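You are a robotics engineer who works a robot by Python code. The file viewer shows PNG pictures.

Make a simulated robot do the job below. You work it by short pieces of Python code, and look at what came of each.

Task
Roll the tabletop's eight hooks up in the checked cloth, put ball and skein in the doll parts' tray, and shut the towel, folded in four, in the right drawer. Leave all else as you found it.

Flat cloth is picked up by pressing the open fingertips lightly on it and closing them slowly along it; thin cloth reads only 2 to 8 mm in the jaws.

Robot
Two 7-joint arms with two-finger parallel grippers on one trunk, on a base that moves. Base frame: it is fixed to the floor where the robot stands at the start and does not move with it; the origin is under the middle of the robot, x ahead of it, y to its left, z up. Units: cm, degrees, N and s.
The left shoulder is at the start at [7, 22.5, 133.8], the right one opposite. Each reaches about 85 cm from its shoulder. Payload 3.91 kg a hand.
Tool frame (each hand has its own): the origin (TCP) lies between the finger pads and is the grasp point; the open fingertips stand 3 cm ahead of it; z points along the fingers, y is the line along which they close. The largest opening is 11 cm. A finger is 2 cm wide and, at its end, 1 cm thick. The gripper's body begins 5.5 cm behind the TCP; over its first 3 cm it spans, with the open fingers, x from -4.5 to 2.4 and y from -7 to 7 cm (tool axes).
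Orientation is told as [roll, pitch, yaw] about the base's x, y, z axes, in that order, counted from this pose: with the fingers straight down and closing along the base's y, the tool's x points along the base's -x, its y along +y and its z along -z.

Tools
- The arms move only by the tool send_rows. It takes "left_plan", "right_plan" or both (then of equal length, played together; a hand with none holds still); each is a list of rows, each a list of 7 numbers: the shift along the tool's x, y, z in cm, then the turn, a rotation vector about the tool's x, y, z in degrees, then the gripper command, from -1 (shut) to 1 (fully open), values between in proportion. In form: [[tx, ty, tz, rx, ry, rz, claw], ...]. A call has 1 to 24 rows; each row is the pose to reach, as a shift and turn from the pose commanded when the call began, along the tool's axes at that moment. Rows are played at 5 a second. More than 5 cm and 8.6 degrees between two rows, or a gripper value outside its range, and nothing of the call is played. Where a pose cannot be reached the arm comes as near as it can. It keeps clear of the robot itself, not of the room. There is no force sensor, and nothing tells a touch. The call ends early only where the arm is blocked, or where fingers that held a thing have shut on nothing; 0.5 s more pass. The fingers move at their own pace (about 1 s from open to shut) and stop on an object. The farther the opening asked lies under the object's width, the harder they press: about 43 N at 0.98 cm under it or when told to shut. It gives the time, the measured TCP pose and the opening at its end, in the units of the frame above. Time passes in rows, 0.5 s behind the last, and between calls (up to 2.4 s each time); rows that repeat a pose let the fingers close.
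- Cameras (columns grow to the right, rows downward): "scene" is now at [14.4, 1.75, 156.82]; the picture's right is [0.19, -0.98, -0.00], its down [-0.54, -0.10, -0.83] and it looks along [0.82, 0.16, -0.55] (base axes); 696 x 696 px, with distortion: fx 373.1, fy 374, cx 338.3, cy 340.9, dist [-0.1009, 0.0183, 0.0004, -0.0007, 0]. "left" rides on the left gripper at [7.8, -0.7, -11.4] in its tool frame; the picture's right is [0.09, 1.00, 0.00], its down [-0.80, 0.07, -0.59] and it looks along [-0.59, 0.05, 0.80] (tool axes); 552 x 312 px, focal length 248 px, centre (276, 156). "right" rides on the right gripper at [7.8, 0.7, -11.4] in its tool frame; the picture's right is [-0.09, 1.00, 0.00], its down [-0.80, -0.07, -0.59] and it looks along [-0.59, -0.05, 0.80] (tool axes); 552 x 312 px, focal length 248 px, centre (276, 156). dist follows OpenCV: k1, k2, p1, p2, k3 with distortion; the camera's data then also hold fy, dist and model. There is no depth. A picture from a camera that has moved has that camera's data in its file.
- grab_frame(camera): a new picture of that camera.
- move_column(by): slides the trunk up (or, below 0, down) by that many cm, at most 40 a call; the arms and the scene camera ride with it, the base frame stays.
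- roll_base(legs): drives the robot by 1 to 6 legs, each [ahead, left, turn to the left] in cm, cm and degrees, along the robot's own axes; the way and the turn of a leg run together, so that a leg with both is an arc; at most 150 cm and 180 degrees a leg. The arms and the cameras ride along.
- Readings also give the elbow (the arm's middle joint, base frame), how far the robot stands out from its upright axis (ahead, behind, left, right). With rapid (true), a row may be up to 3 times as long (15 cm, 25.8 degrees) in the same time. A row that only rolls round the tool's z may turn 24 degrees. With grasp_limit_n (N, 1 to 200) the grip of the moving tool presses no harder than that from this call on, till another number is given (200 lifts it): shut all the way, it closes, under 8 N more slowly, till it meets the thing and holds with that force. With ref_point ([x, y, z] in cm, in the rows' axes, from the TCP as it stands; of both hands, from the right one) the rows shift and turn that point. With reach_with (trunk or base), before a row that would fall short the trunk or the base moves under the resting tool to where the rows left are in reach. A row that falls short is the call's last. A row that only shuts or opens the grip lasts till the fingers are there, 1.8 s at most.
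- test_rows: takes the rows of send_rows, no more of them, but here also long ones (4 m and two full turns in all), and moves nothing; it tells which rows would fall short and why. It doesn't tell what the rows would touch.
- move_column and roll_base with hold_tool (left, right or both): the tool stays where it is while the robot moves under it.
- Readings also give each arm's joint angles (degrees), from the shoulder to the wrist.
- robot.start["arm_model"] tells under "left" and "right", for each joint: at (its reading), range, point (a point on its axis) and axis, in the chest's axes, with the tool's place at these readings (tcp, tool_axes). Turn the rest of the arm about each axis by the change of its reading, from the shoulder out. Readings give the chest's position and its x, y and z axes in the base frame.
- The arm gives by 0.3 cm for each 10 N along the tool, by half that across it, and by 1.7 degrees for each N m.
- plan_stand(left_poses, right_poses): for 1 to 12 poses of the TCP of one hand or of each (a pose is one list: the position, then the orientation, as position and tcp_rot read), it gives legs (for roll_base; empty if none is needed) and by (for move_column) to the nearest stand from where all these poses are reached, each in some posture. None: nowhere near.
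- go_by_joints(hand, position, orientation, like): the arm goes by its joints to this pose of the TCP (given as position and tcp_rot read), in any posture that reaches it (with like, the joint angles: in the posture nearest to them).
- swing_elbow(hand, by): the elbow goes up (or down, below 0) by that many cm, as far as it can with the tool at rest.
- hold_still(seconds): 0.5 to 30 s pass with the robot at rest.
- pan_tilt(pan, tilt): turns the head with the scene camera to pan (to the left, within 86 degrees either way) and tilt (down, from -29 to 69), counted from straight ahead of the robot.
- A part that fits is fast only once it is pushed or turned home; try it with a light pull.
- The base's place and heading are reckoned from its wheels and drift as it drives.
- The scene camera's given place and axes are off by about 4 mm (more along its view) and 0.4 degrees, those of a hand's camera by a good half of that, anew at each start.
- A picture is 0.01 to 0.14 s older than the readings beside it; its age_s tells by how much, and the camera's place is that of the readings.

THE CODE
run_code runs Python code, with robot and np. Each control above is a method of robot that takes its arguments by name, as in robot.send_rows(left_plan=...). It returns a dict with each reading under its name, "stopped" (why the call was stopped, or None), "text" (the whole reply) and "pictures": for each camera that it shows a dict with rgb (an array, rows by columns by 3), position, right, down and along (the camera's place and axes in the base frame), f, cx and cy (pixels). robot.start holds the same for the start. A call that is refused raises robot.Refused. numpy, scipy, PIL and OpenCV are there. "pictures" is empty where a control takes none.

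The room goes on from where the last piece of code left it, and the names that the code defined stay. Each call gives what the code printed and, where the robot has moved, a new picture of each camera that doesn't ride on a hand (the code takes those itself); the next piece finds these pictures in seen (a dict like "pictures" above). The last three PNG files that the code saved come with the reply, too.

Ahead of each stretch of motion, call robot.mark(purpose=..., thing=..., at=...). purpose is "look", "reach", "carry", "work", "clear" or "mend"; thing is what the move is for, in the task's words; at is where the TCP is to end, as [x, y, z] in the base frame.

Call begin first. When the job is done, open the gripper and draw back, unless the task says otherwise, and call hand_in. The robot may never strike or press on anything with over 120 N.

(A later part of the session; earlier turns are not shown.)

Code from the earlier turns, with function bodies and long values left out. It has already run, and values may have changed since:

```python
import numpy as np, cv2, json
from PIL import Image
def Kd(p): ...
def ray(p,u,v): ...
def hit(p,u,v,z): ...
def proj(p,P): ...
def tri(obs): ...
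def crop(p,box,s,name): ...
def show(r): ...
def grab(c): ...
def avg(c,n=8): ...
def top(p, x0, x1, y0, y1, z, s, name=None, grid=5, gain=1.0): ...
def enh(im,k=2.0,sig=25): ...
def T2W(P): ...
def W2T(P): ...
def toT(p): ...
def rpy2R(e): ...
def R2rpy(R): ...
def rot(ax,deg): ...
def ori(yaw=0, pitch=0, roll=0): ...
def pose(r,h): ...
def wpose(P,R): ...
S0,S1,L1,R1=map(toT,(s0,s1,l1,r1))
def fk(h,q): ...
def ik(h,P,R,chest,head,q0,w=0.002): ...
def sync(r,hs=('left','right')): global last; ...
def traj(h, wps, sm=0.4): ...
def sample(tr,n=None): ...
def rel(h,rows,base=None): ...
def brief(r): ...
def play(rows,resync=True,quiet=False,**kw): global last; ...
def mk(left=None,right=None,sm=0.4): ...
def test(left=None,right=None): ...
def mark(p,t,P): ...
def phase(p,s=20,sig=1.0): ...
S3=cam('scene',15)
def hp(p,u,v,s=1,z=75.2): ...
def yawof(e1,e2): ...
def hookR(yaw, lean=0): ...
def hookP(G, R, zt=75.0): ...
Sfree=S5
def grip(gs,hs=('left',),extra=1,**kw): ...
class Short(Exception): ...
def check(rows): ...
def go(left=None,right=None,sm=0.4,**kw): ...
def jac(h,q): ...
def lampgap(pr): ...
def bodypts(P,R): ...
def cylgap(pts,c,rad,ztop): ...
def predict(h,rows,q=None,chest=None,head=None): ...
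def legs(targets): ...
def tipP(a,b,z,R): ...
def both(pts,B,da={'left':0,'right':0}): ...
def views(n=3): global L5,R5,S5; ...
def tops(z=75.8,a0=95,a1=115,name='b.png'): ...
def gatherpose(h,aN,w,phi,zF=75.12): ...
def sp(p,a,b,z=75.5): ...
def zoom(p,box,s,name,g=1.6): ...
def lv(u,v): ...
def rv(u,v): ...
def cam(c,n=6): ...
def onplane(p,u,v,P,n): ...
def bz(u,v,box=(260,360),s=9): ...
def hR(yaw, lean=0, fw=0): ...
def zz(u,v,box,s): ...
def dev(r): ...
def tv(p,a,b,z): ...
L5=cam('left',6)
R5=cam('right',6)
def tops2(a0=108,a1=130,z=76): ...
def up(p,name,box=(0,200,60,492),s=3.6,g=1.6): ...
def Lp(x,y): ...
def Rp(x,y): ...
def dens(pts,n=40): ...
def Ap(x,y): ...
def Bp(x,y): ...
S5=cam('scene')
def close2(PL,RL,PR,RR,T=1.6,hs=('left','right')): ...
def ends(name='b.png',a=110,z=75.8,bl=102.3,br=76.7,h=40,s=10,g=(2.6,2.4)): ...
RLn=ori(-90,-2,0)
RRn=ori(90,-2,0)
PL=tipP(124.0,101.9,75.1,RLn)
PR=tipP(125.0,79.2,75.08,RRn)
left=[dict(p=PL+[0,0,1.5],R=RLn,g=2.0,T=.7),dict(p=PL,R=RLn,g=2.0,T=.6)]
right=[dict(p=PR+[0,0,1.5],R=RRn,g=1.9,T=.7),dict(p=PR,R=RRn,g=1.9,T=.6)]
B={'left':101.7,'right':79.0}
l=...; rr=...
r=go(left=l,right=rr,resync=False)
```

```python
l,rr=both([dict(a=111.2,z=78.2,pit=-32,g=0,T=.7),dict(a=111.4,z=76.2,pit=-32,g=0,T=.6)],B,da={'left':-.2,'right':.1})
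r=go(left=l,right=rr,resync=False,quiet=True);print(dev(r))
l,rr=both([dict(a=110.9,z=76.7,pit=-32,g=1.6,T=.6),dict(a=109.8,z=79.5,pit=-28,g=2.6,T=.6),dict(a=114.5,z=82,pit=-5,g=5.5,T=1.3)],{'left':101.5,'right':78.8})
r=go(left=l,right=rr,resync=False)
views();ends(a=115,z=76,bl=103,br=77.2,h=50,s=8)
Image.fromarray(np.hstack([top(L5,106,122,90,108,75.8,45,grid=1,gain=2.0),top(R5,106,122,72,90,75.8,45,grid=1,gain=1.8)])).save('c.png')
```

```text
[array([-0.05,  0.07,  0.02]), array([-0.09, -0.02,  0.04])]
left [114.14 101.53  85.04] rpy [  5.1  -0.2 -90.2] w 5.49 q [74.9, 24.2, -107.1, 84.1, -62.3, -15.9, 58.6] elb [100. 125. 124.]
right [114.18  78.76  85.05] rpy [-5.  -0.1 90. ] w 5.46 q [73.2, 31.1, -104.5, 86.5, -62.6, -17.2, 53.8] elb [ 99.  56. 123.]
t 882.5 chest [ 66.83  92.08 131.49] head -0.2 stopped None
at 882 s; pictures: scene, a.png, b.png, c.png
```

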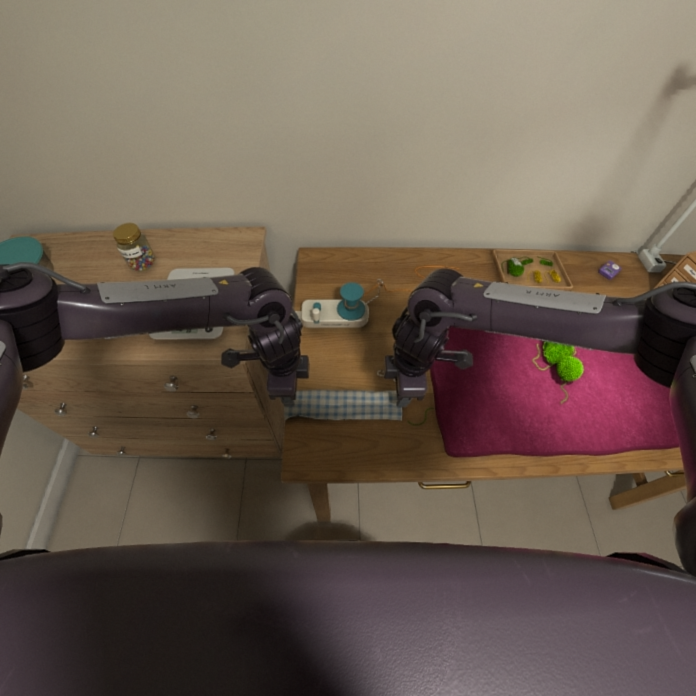

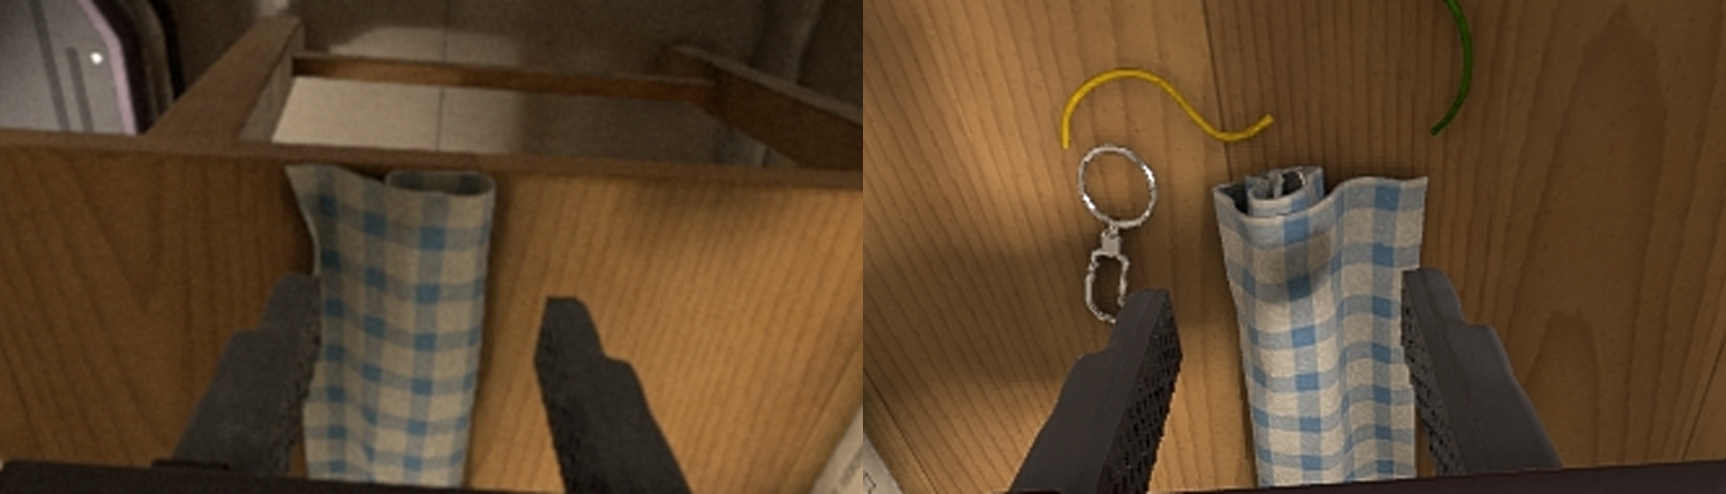

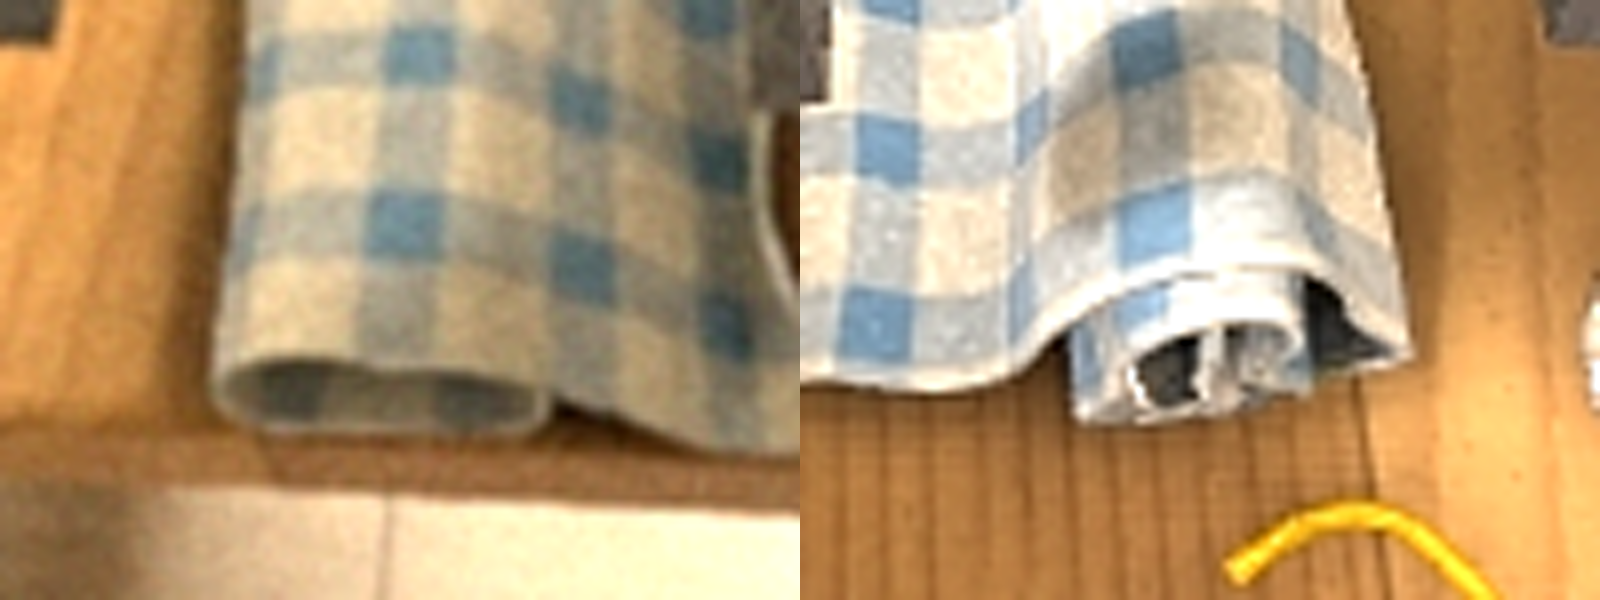

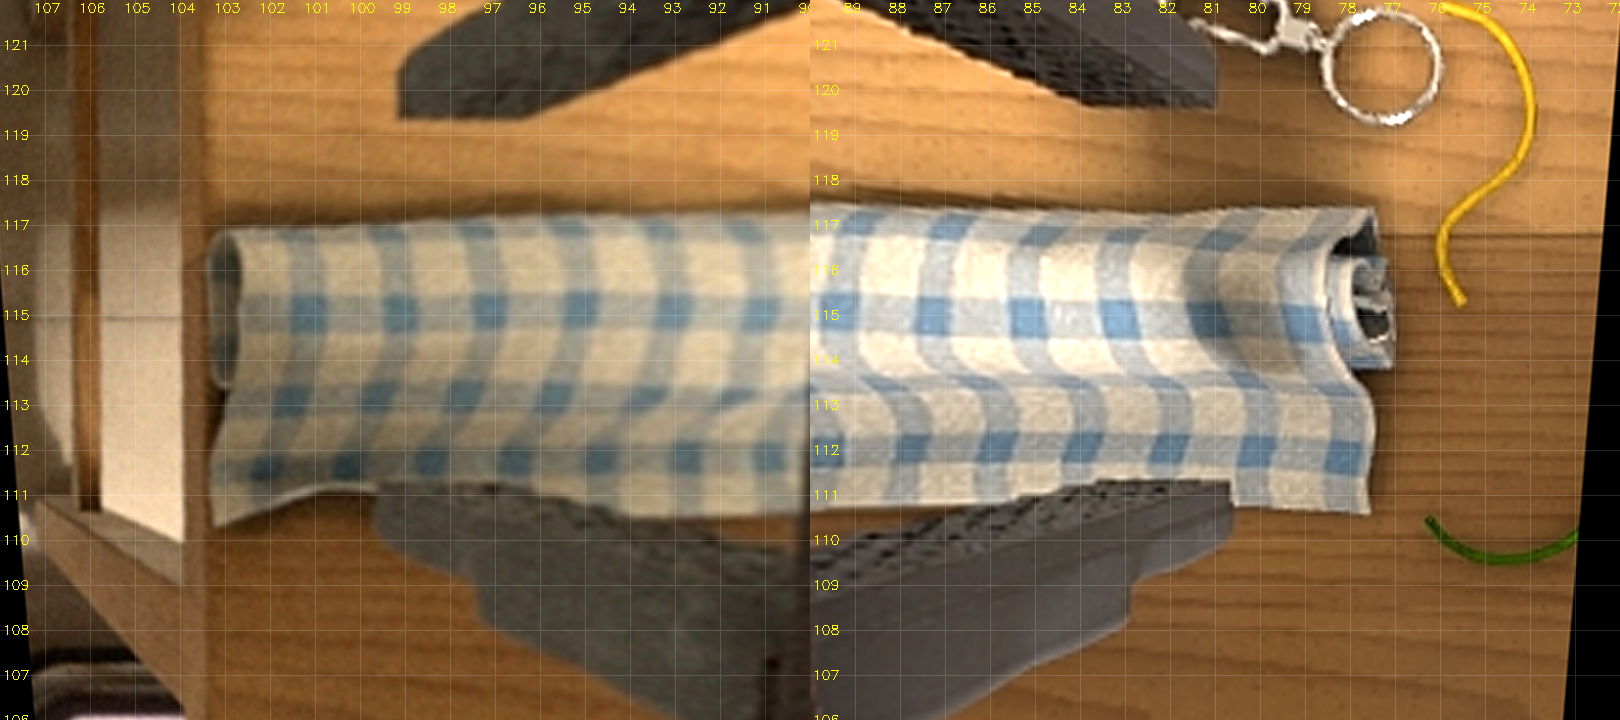

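```python
RLn=ori(-90,1,0);RRn=ori(90,1,0)
PL=tipP(115.1,101.5,75.25,RLn);PR=tipP(115.4,78.9,75.22,RRn)
mark('reach','checked cloth',PR)
left=[dict(p=PL+[0,0,2.3],R=RLn,g=4.7,T=.7),dict(p=PL,R=RLn,g=4.7,T=.7)]
right=[dict(p=PR+[0,0,2.3],R=RRn,g=4.7,T=.7),dict(p=PR,R=RRn,g=4.7,T=.7)]
r=go(left=left,right=right,resync=False,quiet=True);print(dev(r))
r=grip([2,.4],hs=('left','right'),extra=1,quiet=True,grasp_limit_n=14);print(r['left_width'],r['right_width'],dev(r),r['t'])
mark('work','checked cloth',[114,90,79])
B={'left':101.35,'right':78.65}
l,rr=both([dict(a=115.8,z=78.3,pit=-6,g=.4,T=.9),dict(a=117.3,z=80.5,pit=-24,g=.4,T=1.0)],B)
r=go(left=l,right=rr,resync=False);print(dev(r))
views();top(S5,104,126,72,108,76,25,'c.png',grid=2,gain=1.5);ends(a=117,z=78.5,bl=103,br=77.2,h=50,s=8)
```

```text
[array([-0.03,  0.09, -0.03]), array([-0.04, -0.02,  0.01])]
0.84 0.62 [array([0.01, 0.03, 0.08]), array([-0.04, -0.02,  0.07])] 888.4
left [116.   101.41  83.24] rpy [ 24.   -0.1 -90.2] w 0.81 q [72.8, 26.9, -113.3, 90.6, -45.0, -36.5, 56.2] elb [ 99. 127. 123.]
right [115.98  78.65  83.22] rpy [-23.7   0.   90. ] w 0.62 q [71.3, 34.8, -111.5, 93.5, -42.4, -36.5, 49.6] elb [ 97.  54. 122.]
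t 891.3 chest [ 66.79  92.1  131.45] head -0.2 stopped None
[array([-0.08,  0.06, -0.  ]), array([-0.1 , -0.  , -0.02])]
at 891 s; pictures: scene, a.png, c.png, b.png
```

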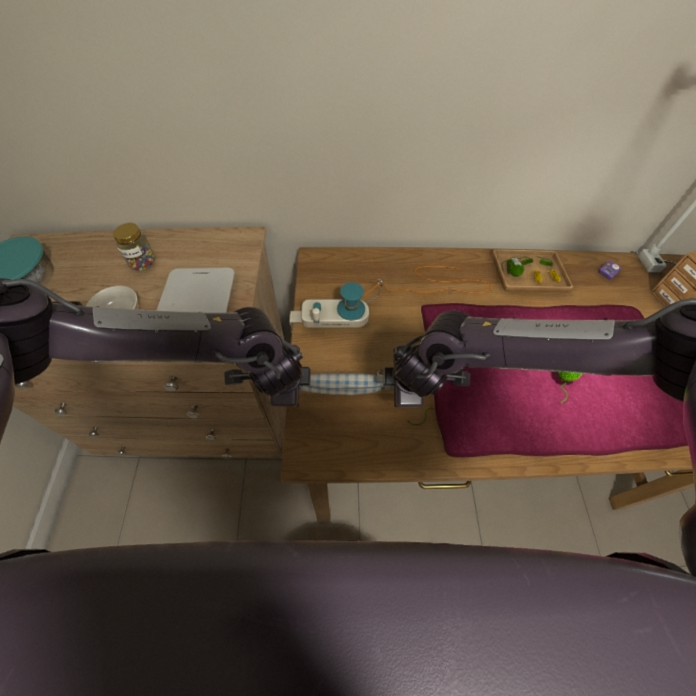

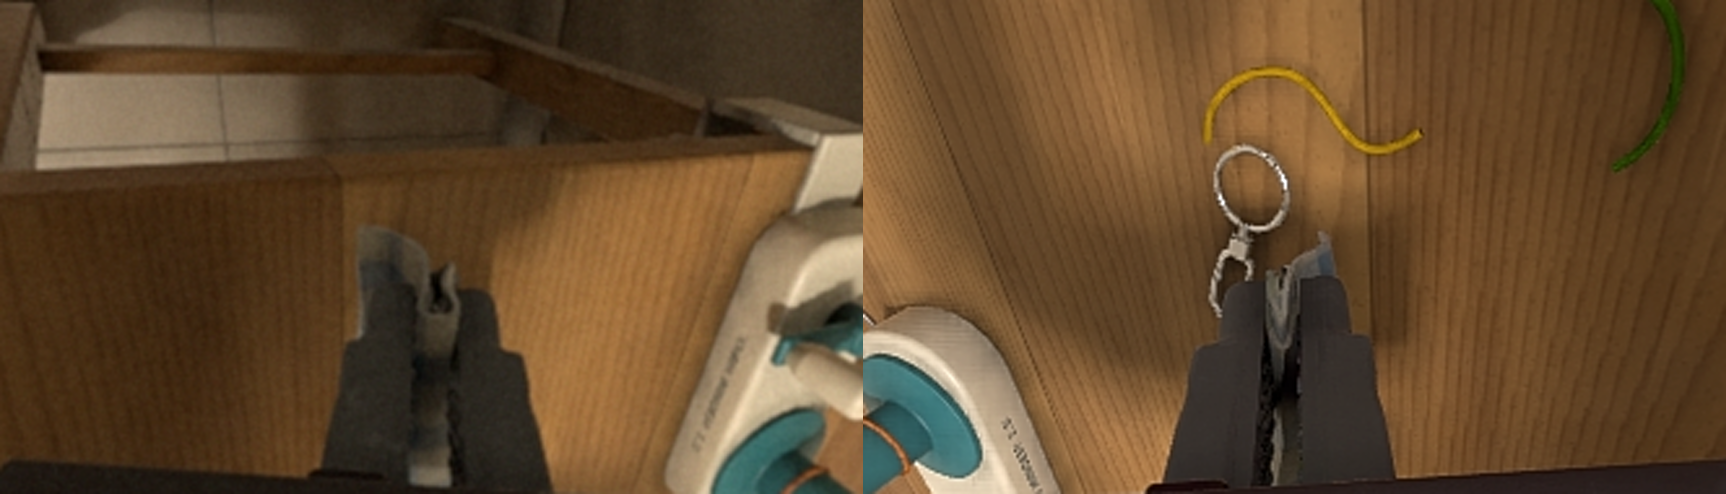

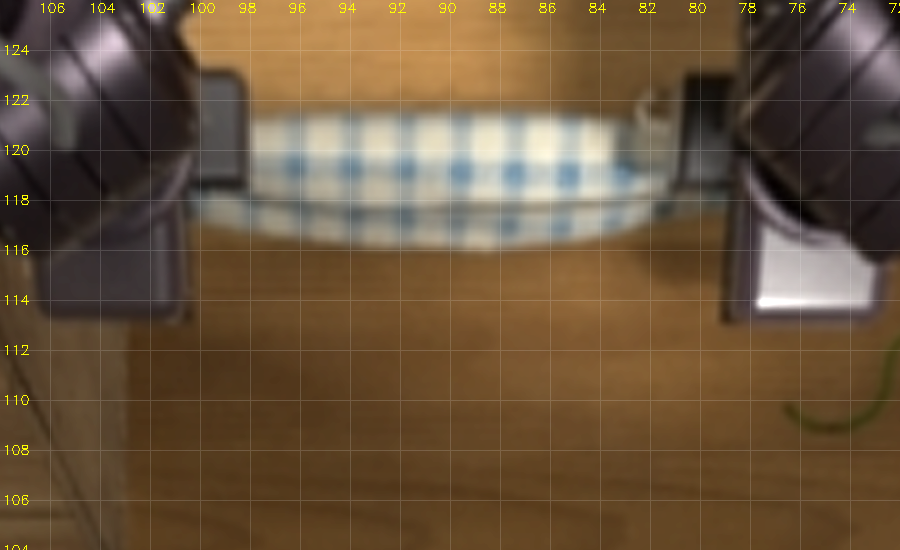

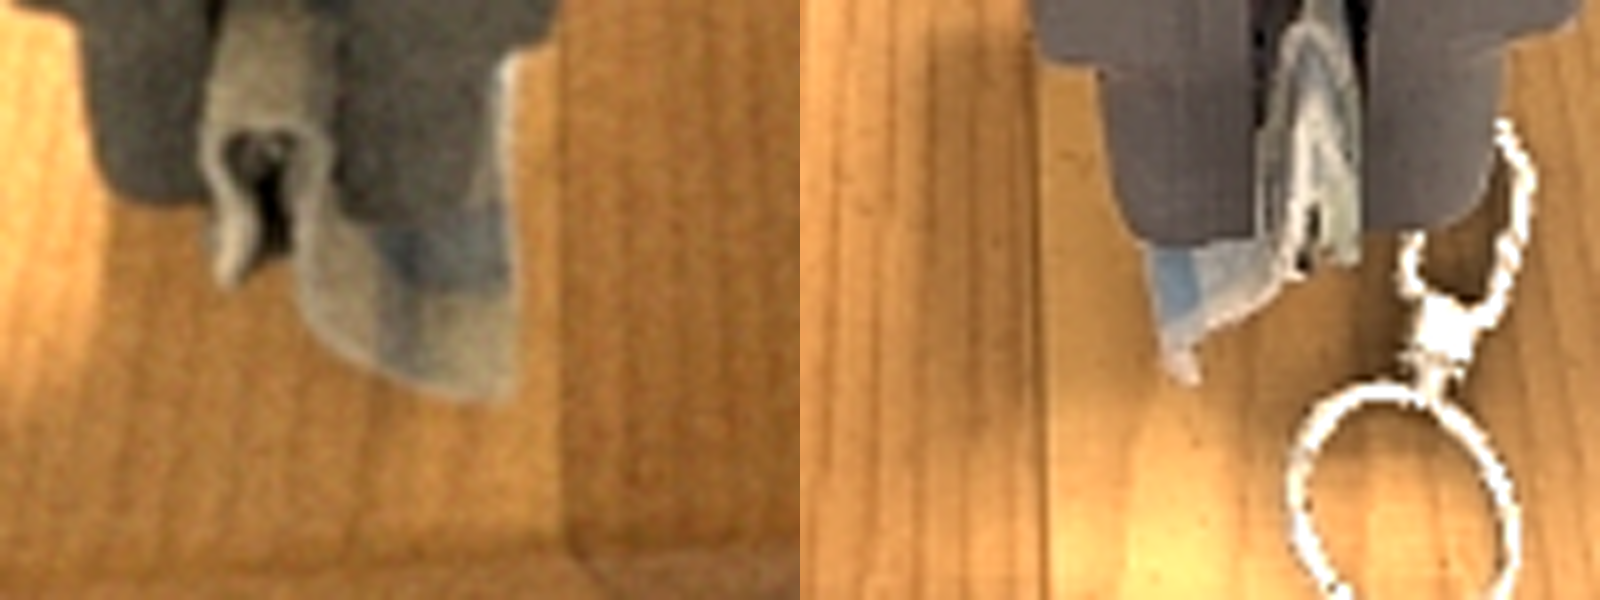

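```python
l,rr=both([dict(a=117.4,z=79.0,pit=-32,g=.4,T=.7),dict(a=116.2,z=77.9,pit=-32,g=.4,T=.7),dict(a=114.5,z=76.9,pit=-28,g=.4,T=.9),dict(a=113.7,z=76.1,pit=-15,g=.4,T=.8)],B)
r=go(left=l,right=rr,resync=False);print(dev(r))
views();top(S5,104,126,72,108,76,25,'c.png',grid=2,gain=1.5);ends(a=114,z=76,bl=103,br=77.2,h=50,s=8)
```

```text
left [112.92 101.36  79.03] rpy [ 15.2  -0.3 -90.3] w 0.81 q [68.4, 24.4, -113.0, 84.9, -46.9, -29.7, 55.5] elb [ 99. 125. 120.]
right [112.8   78.62  79.06] rpy [-15.2  -0.1  90.2] w 0.59 q [67.2, 32.2, -111.4, 88.2, -45.0, -30.4, 49.7] elb [ 97.  55. 121.]
t 895.2 chest [ 66.78  92.08 131.46] head -0.2 stopped None
[array([-0.01,  0.01,  0.03]), array([-0.12, -0.03,  0.06])]
at 896 s; pictures: scene, a.png, c.png, b.png
```

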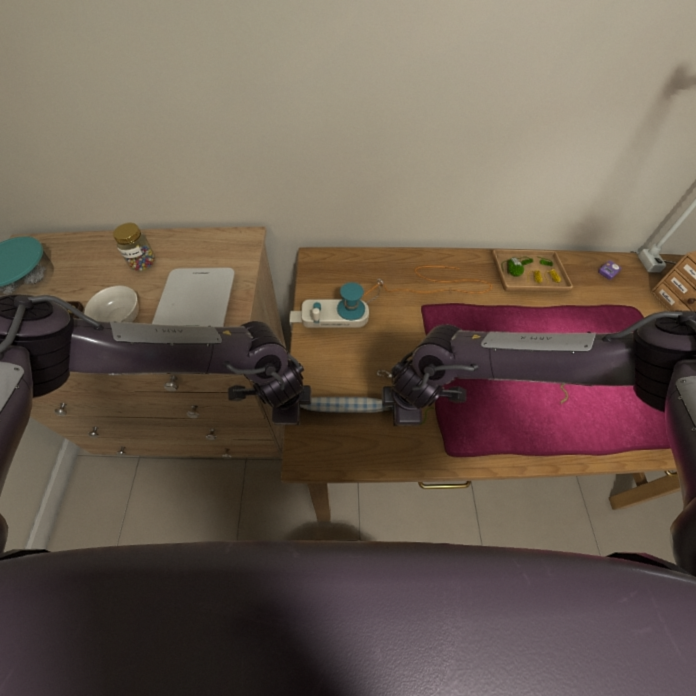

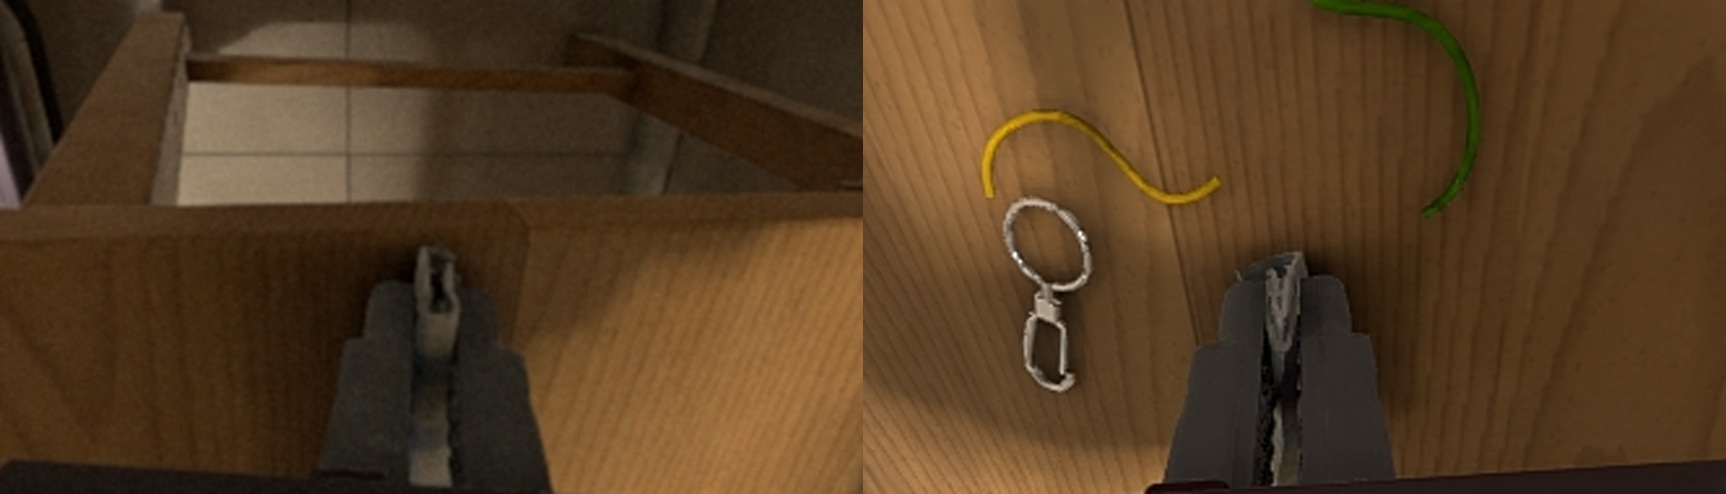

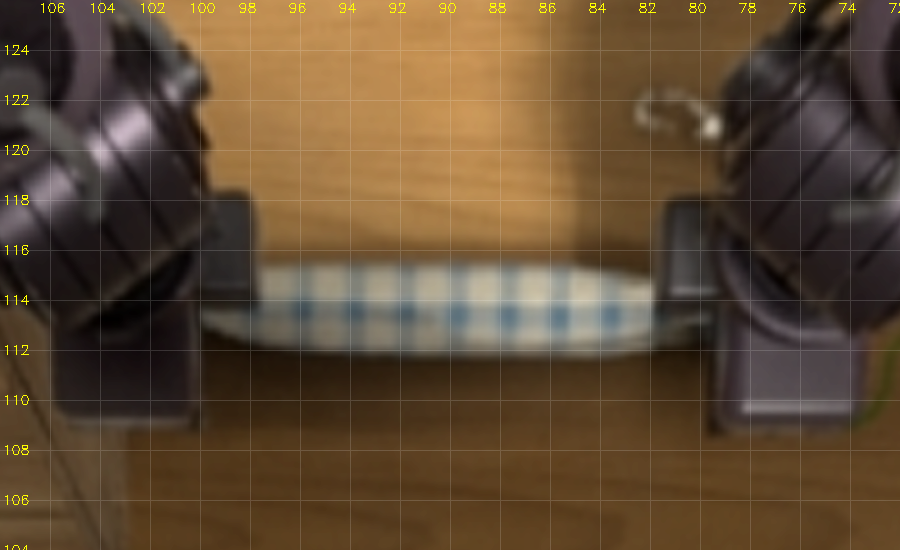

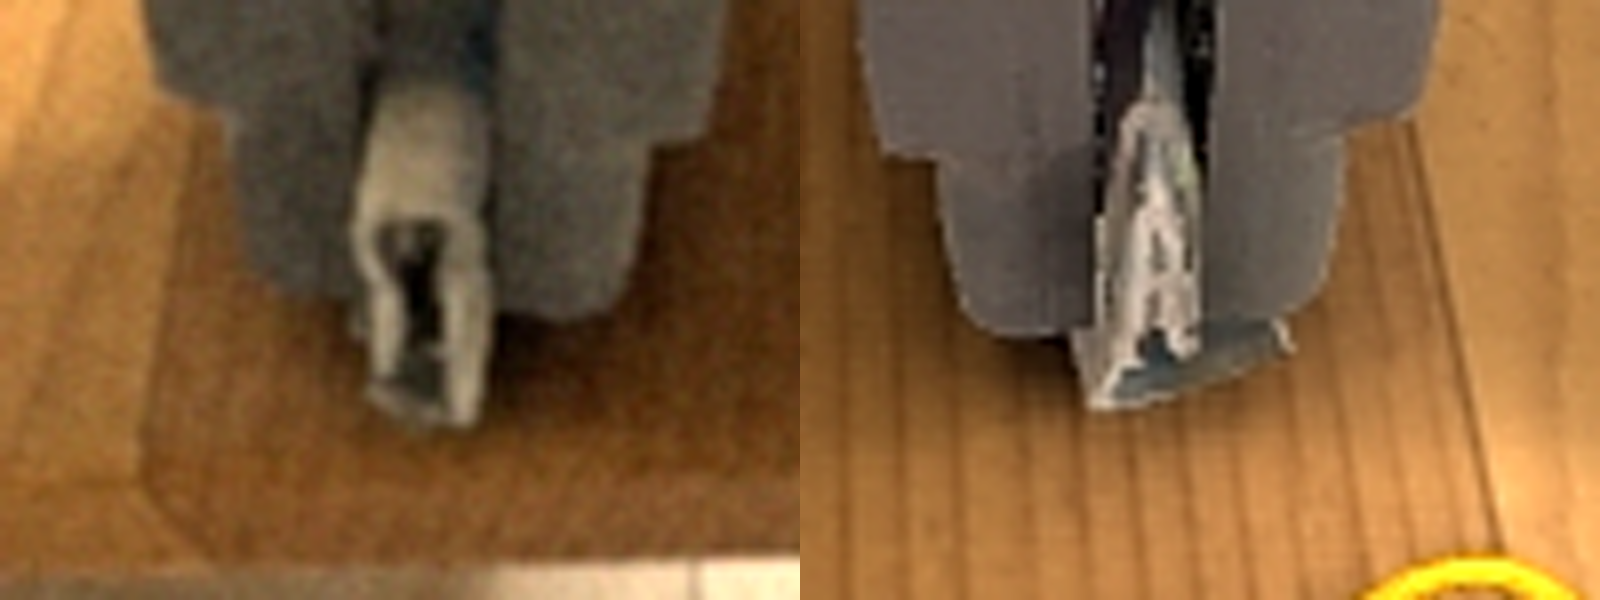

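```python
l,rr=both([dict(a=113.7,z=76.3,pit=-10,g=3.2,T=.8),dict(a=113.7,z=80.5,pit=-8,g=3.5,T=.7)],B)
mark('clear','checked cloth',[112,90,84])
l+= [dict(p=[112,103,88],R=ori(-90,-10,-20),g=5,T=1.4)]
rr+=[dict(p=[110.5,73,84],R=ori(40,-6),g=4,T=1.4)]
r=go(left=l,right=rr,resync=False)
views();top(S5,100,126,66,108,76,25,'c.png',grid=2,gain=1.5)
top(R5,102,118,66,82,75.15,55,'b.png',grid=1,gain=1.8)
```

```text
left [112.02 103.08  88.03] rpy [  9.9 -19.9 -90.1] w 5.02 q [73.7, 45.8, -105.9, 102.1, -42.4, -12.4, 50.1] elb [ 94. 135. 125.]
right [110.46  73.02  84.05] rpy [-4.  -4.6 39.9] w 3.91 q [64.9, 44.5, -97.1, 96.1, -62.1, -24.8, 97.0] elb [ 94.  50. 122.]
t 899.6 chest [ 66.73  92.1  131.37] head -0.2 stopped None
at 900 s; pictures: scene, a.png, c.png, b.png
```

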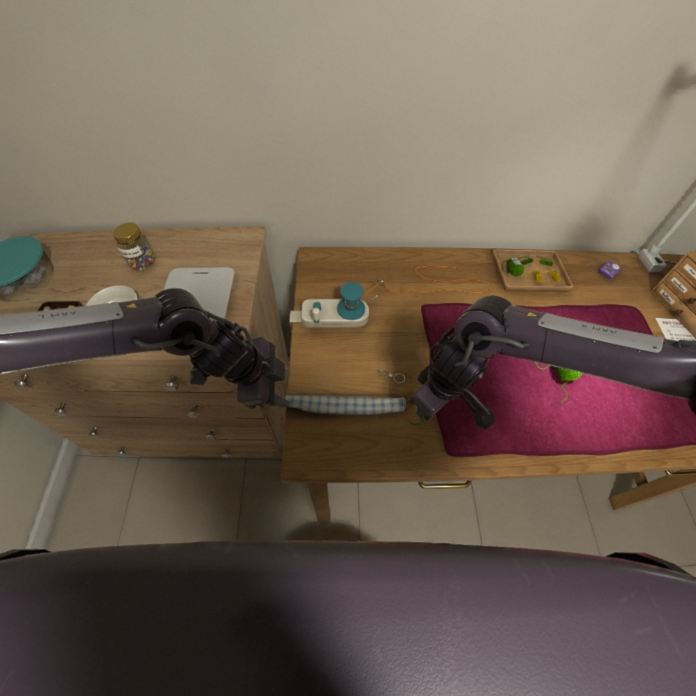

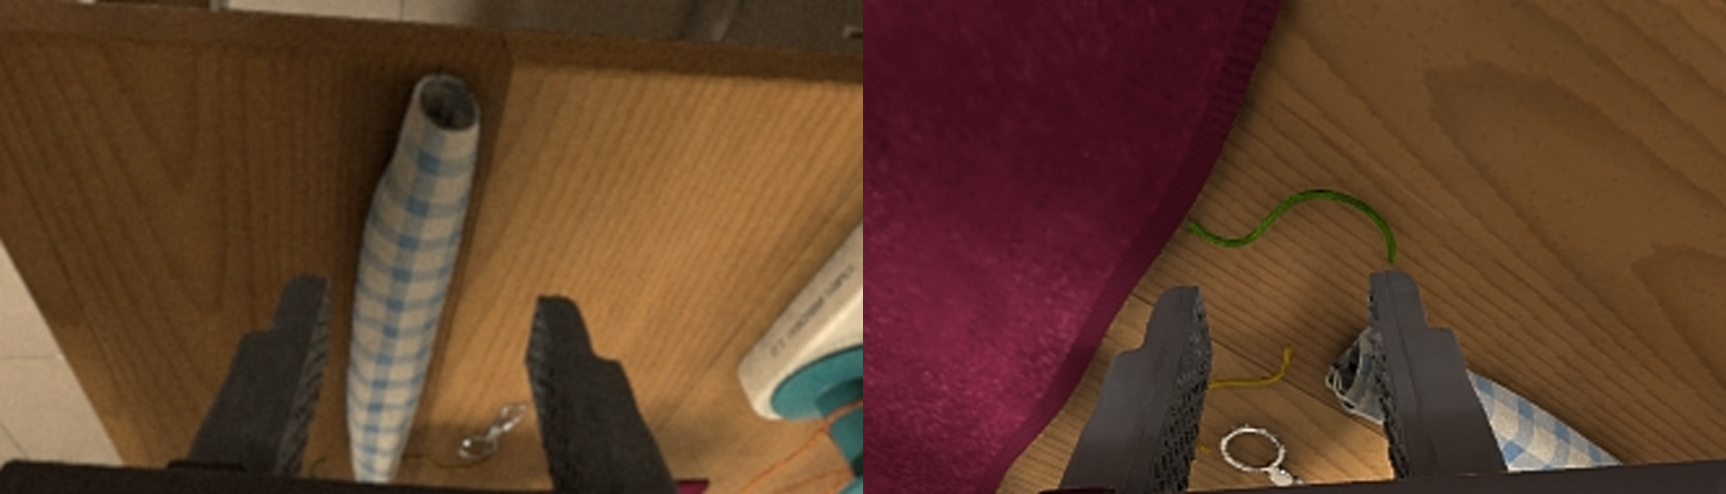

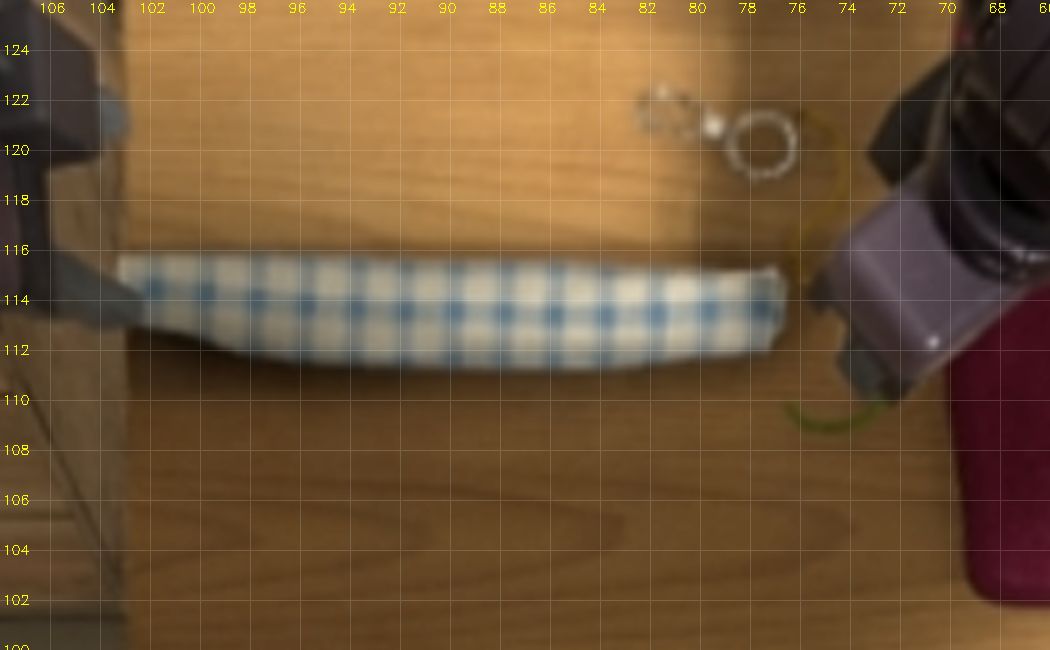

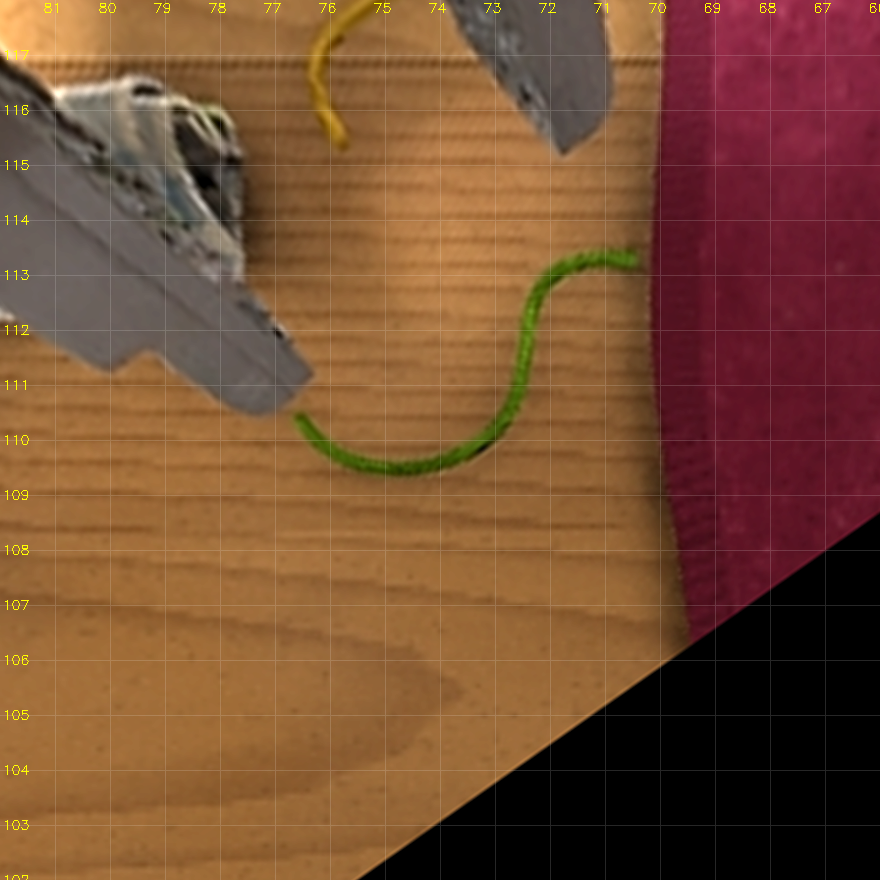

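```python
Y=np.array([(110.45,76.55),(109.7,75.8),(109.47,74.7),(109.8,73.4),(110.7,72.6),(111.6,72.45),(112.6,72.25),(113.2,71.5),(113.3,70.45)])
G=np.array([111.55,72.45])
def place(th,Gn): return (Y-G)@rot('z',th)[:2,:2].T+Gn
ims=[]
for p,Gn in((S3,(108.3,77.3)),(S1,(108.3,77.3)),(Sfree,(108.3,79.7))):
    im=top(p,100,114,72,84,75.15,45,grid=1,gain=2.0)
    for a,b in place(59,np.array(Gn)): cv2.circle(im,(int((84-b)*45),int((114-a)*45)),3,(255,0,0),-1)
    ims.append(im)
Image.fromarray(np.hstack(ims)).save('a.png')
ims=[top(p,112,126,72,86,75.15,38,grid=1,gain=1.8) for p in(S3,Sfree,S5)]
Image.fromarray(np.hstack(ims)).save('b.png')
```

```text
at 900 s; pictures: a.png, b.png
```

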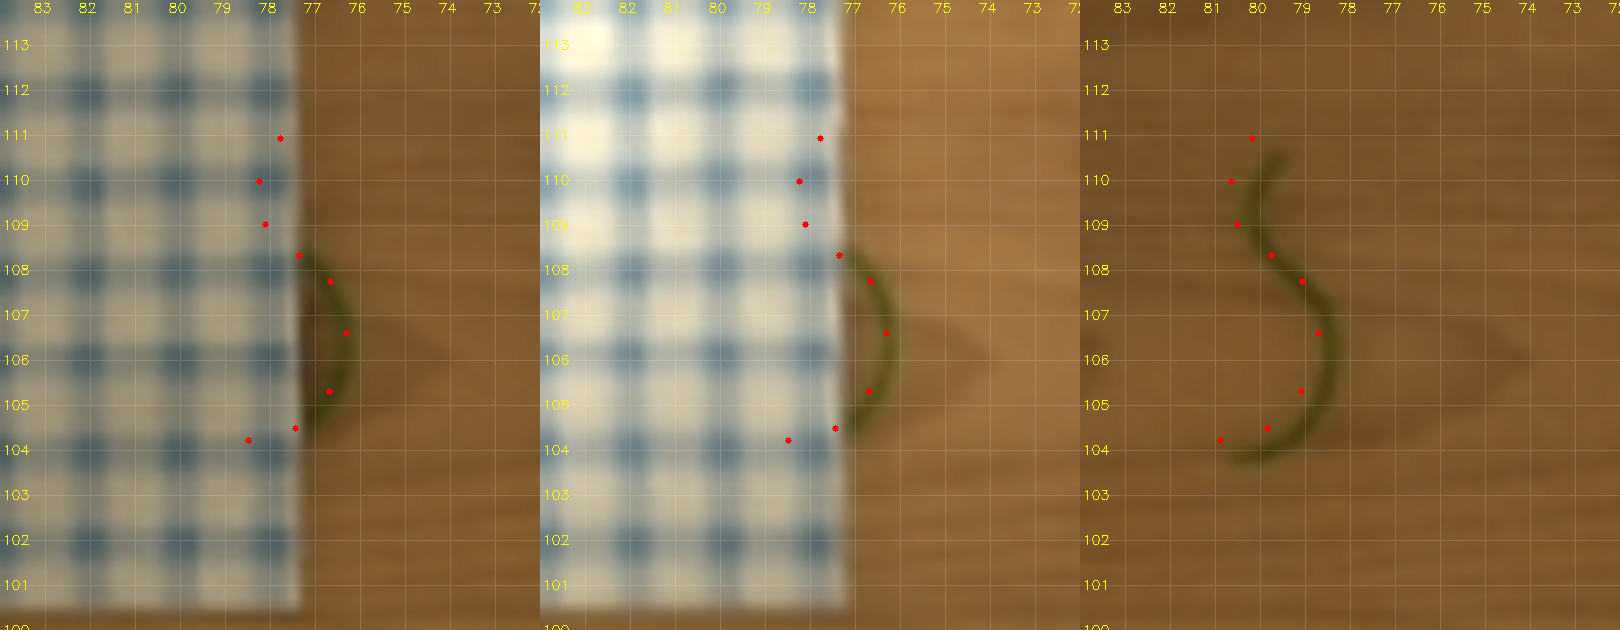

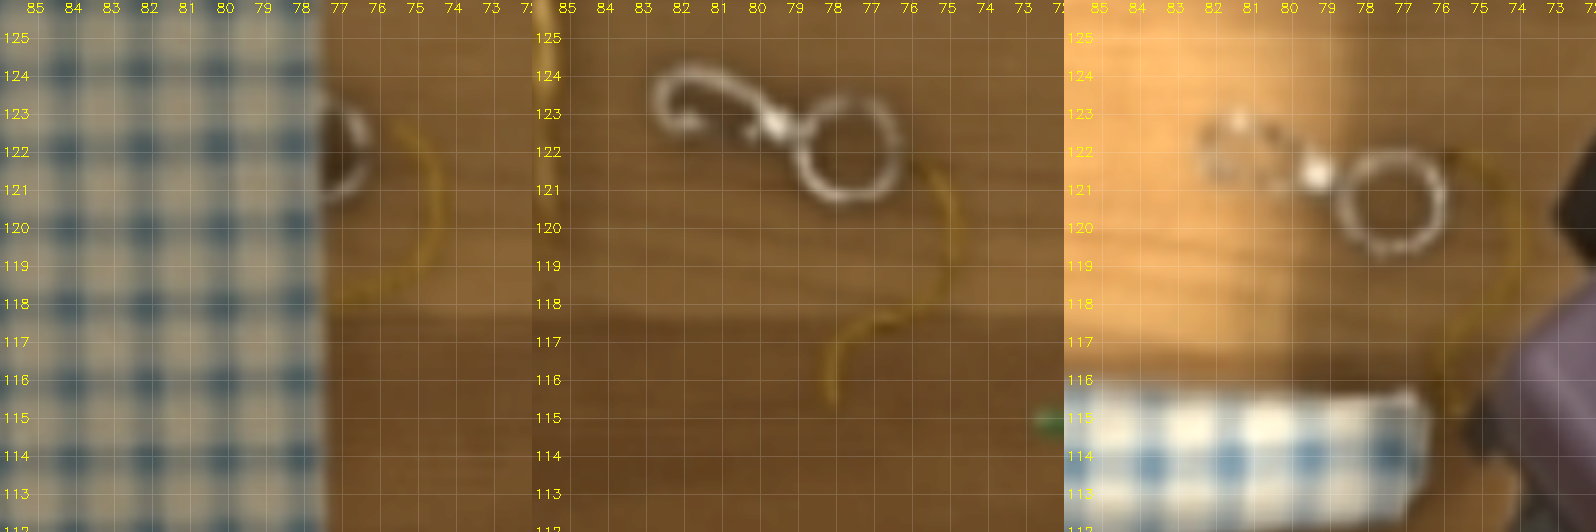

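```python
YY=dens([(122.15,76.0),(121.7,74.9),(120.5,74.2),(119.3,74.05),(118.3,74.6),(117.4,75.7),(116.5,76.1),(115.3,75.7)],30)
def fit(p,box,bmax,col):
    s=20;im=top(p,*box,75.1,s,grid=0).astype(float)
    f=cv2.GaussianBlur(col(im),(0,0),2);f-=cv2.GaussianBlur(f,(0,0),14);best=[]
    c=YY.mean(0)
    for th in range(-50,20,2):
        Q=(YY-c)@rot('z',th)[:2,:2].T+c;m=(-9,)
        for da in np.arange(-1.5,2.5,.1):
            for db in np.arange(-1.5,2.5,.1):
                q=Q+[da,db];k=q[:,1]<bmax
                v=f[((box[1]-q[k,0])*s).astype(int),((box[3]-q[k,1])*s).astype(int)].sum()
                if v>m[0]: m=(v,th,round(da,1),round(db,1))
        best.append(m)
    best.sort(reverse=True);return [(round(b[0],2),)+b[1:] for b in best[:4]]
col=lambda im:(im[...,1]-im[...,2])/(im[...,0]+5)
for n,bm in(('S3',77.0),('S1',77.0),('S2',77.0),('Sfree',82)): print(n,fit(globals()[n],(110,128,68,84),bm,col))
```

```text
S3 [(np.float64(1.64), -10, np.float64(0.7), np.float64(0.5)), (np.float64(1.57), -8, np.float64(0.7), np.float64(0.5)), (np.float64(1.57), -12, np.float64(0.6), np.float64(0.4)), (np.float64(1.45), -14, np.float64(0.5), np.float64(0.6))]
S1 [(np.float64(1.48), -10, np.float64(0.7), np.float64(0.5)), (np.float64(1.46), -12, np.float64(0.7), np.float64(0.4)), (np.float64(1.42), -8, np.float64(0.8), np.float64(0.5)), (np.float64(1.38), -14, np.float64(0.6), np.float64(0.3))]
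S2 [(np.float64(1.47), -10, np.float64(0.7), np.float64(0.5)), (np.float64(1.47), -12, np.float64(0.7), np.float64(0.4)), (np.float64(1.41), -8, np.float64(0.7), np.float64(0.5)), (np.float64(1.38), -14, np.float64(0.6), np.float64(0.3))]
Sfree [(np.float64(1.66), -22, np.float64(-0.5), np.float64(1.2)), (np.float64(1.65), -24, np.float64(-0.6), np.float64(1.2)), (np.float64(1.62), -20, np.float64(-0.5), np.float64(1.2)), (np.float64(1.6), -26, np.float64(-0.6), np.float64(1.2))]
at 900 s; pictures: none, as the robot has not moved
```

```python
YY=dens(place(59,np.array([108.3,77.3])),30)
colg=lambda im:(im[...,1]*1.0-.5*im[...,0]-.5*im[...,2])/(im.sum(2)+5)
for n,bm in(('S3',77.0),('S1',77.0)): print(n,fit(globals()[n],(98,116,70,86),bm,colg))
Ry=ori(-8,0);Py=tipP(111.55,72.45,75.03,Ry)
mark('mend','green yarn end',Py)
w=[dict(p=Py+[0,0,2],R=Ry,g=1.5,T=1.3),dict(p=Py,R=Ry,g=1.5,T=.7)]
rows=mk(right=w);pr=predict('right',rows['right']);print(pr[-1][0].round(),lampgap(pr))
r=go(right=w,resync=False);print(dev(r))
views()
```

```text
S3 [(np.float64(0.72), 10, np.float64(0.1), np.float64(0.1)), (np.float64(0.71), 4, np.float64(0.0), np.float64(0.0)), (np.float64(0.71), -4, np.float64(-0.2), np.float64(-0.1)), (np.float64(0.7), -18, np.float64(-0.6), np.float64(-0.2))]
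S1 [(np.float64(0.57), 16, np.float64(0.3), np.float64(0.1)), (np.float64(0.57), -14, np.float64(-0.4), np.float64(-0.3)), (np.float64(0.56), -20, np.float64(-0.6), np.float64(-0.3)), (np.float64(0.56), 6, np.float64(0.1), np.float64(-0.1))]
[ 55.  36. -90.  76. -62. -21. 133.] 22.914646923171027
left [111.93 103.09  88.05] rpy [  9.9 -19.8 -90.1] w 5.02 q [73.7, 45.8, -105.9, 102.3, -42.5, -12.6, 50.2] elb [ 94. 135. 125.]
right [111.49  72.47  78.06] rpy [-0.3  0.2 -7.7] w 1.49 q [55.5, 37.1, -89.9, 77.9, -62.7, -21.9, 133.3] elb [ 94.  53. 117.]
t 902.4 chest [ 66.75  92.12 131.39] head -0.2 stopped None
[array([-0.07,  0.09,  0.05]), array([-0.06,  0.02,  0.03])]
at 902 s; pictures: scene, a.png, c.png
```

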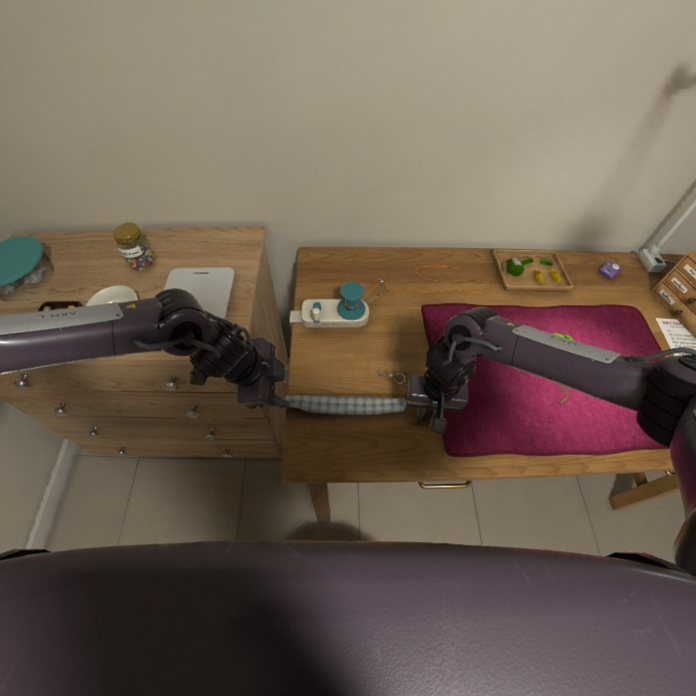

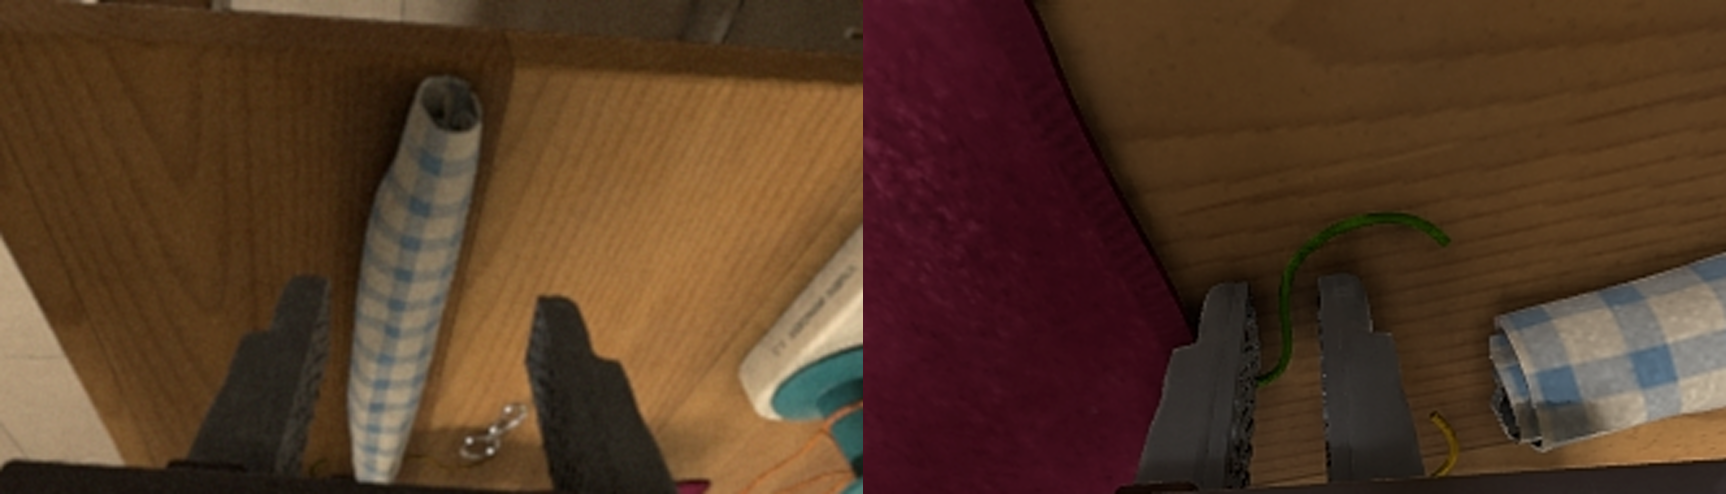

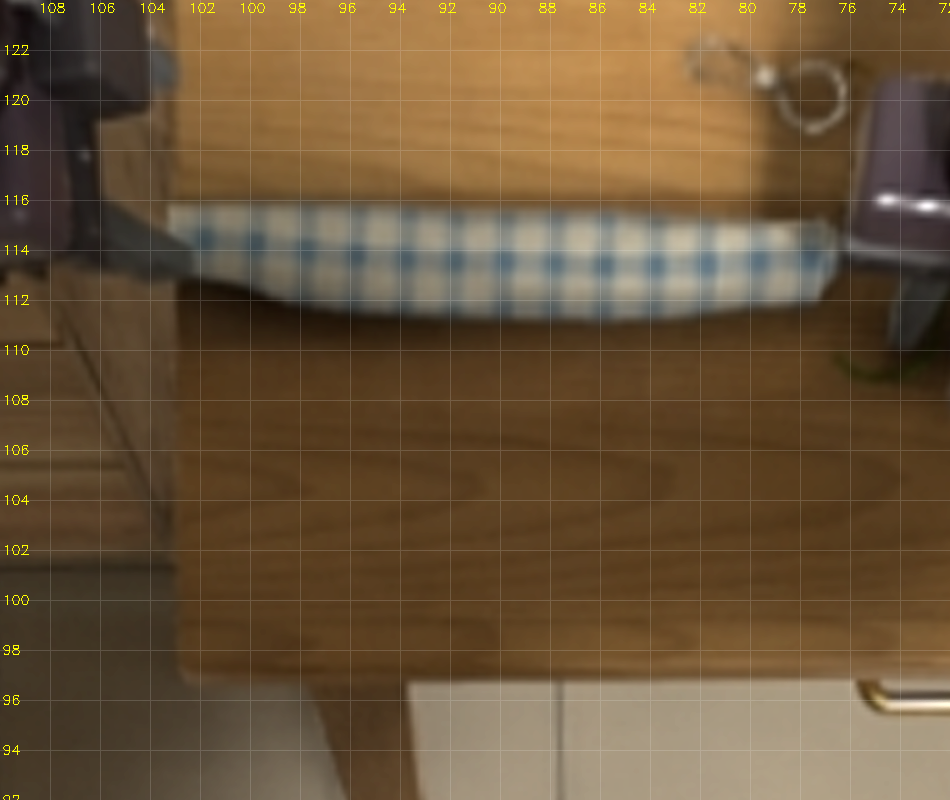

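```python
r=grip([0],hs=('right',),extra=1,quiet=True,grasp_limit_n=10);print(r['right_width'])
Ry2=ori(52,0);Py2=tipP(107.3,77.1,75.1,Ry2)
mark('mend','green yarn end',Py2)
w=[dict(p=Py+[-.5,0.1,.8],R=Ry,g=0,T=.5),dict(p=Py2+[0,-.8,.8],R=ori(42,0),g=0,T=1.4),dict(p=Py2,R=Ry2,g=0,T=.6)]
r=go(right=w,resync=False);print(dev(r))
views()
```

```text
0.15
left [111.92 103.1   88.05] rpy [  9.9 -19.8 -90.1] w 5.02 q [73.6, 45.8, -106.0, 102.2, -42.3, -12.6, 50.1] elb [ 94. 135. 125.]
right [107.24  77.08  78.16] rpy [ 0.   0.2 52. ] w 0.15 q [61.5, 34.1, -103.1, 86.8, -58.9, -21.8, 87.4] elb [ 96.  54. 119.]
t 907.2 chest [ 66.74  92.15 131.48] head -0.2 stopped None
[array([-0.08,  0.1 ,  0.05]), array([-0.06, -0.02,  0.06])]
at 907 s; pictures: scene, a.png, c.png
```

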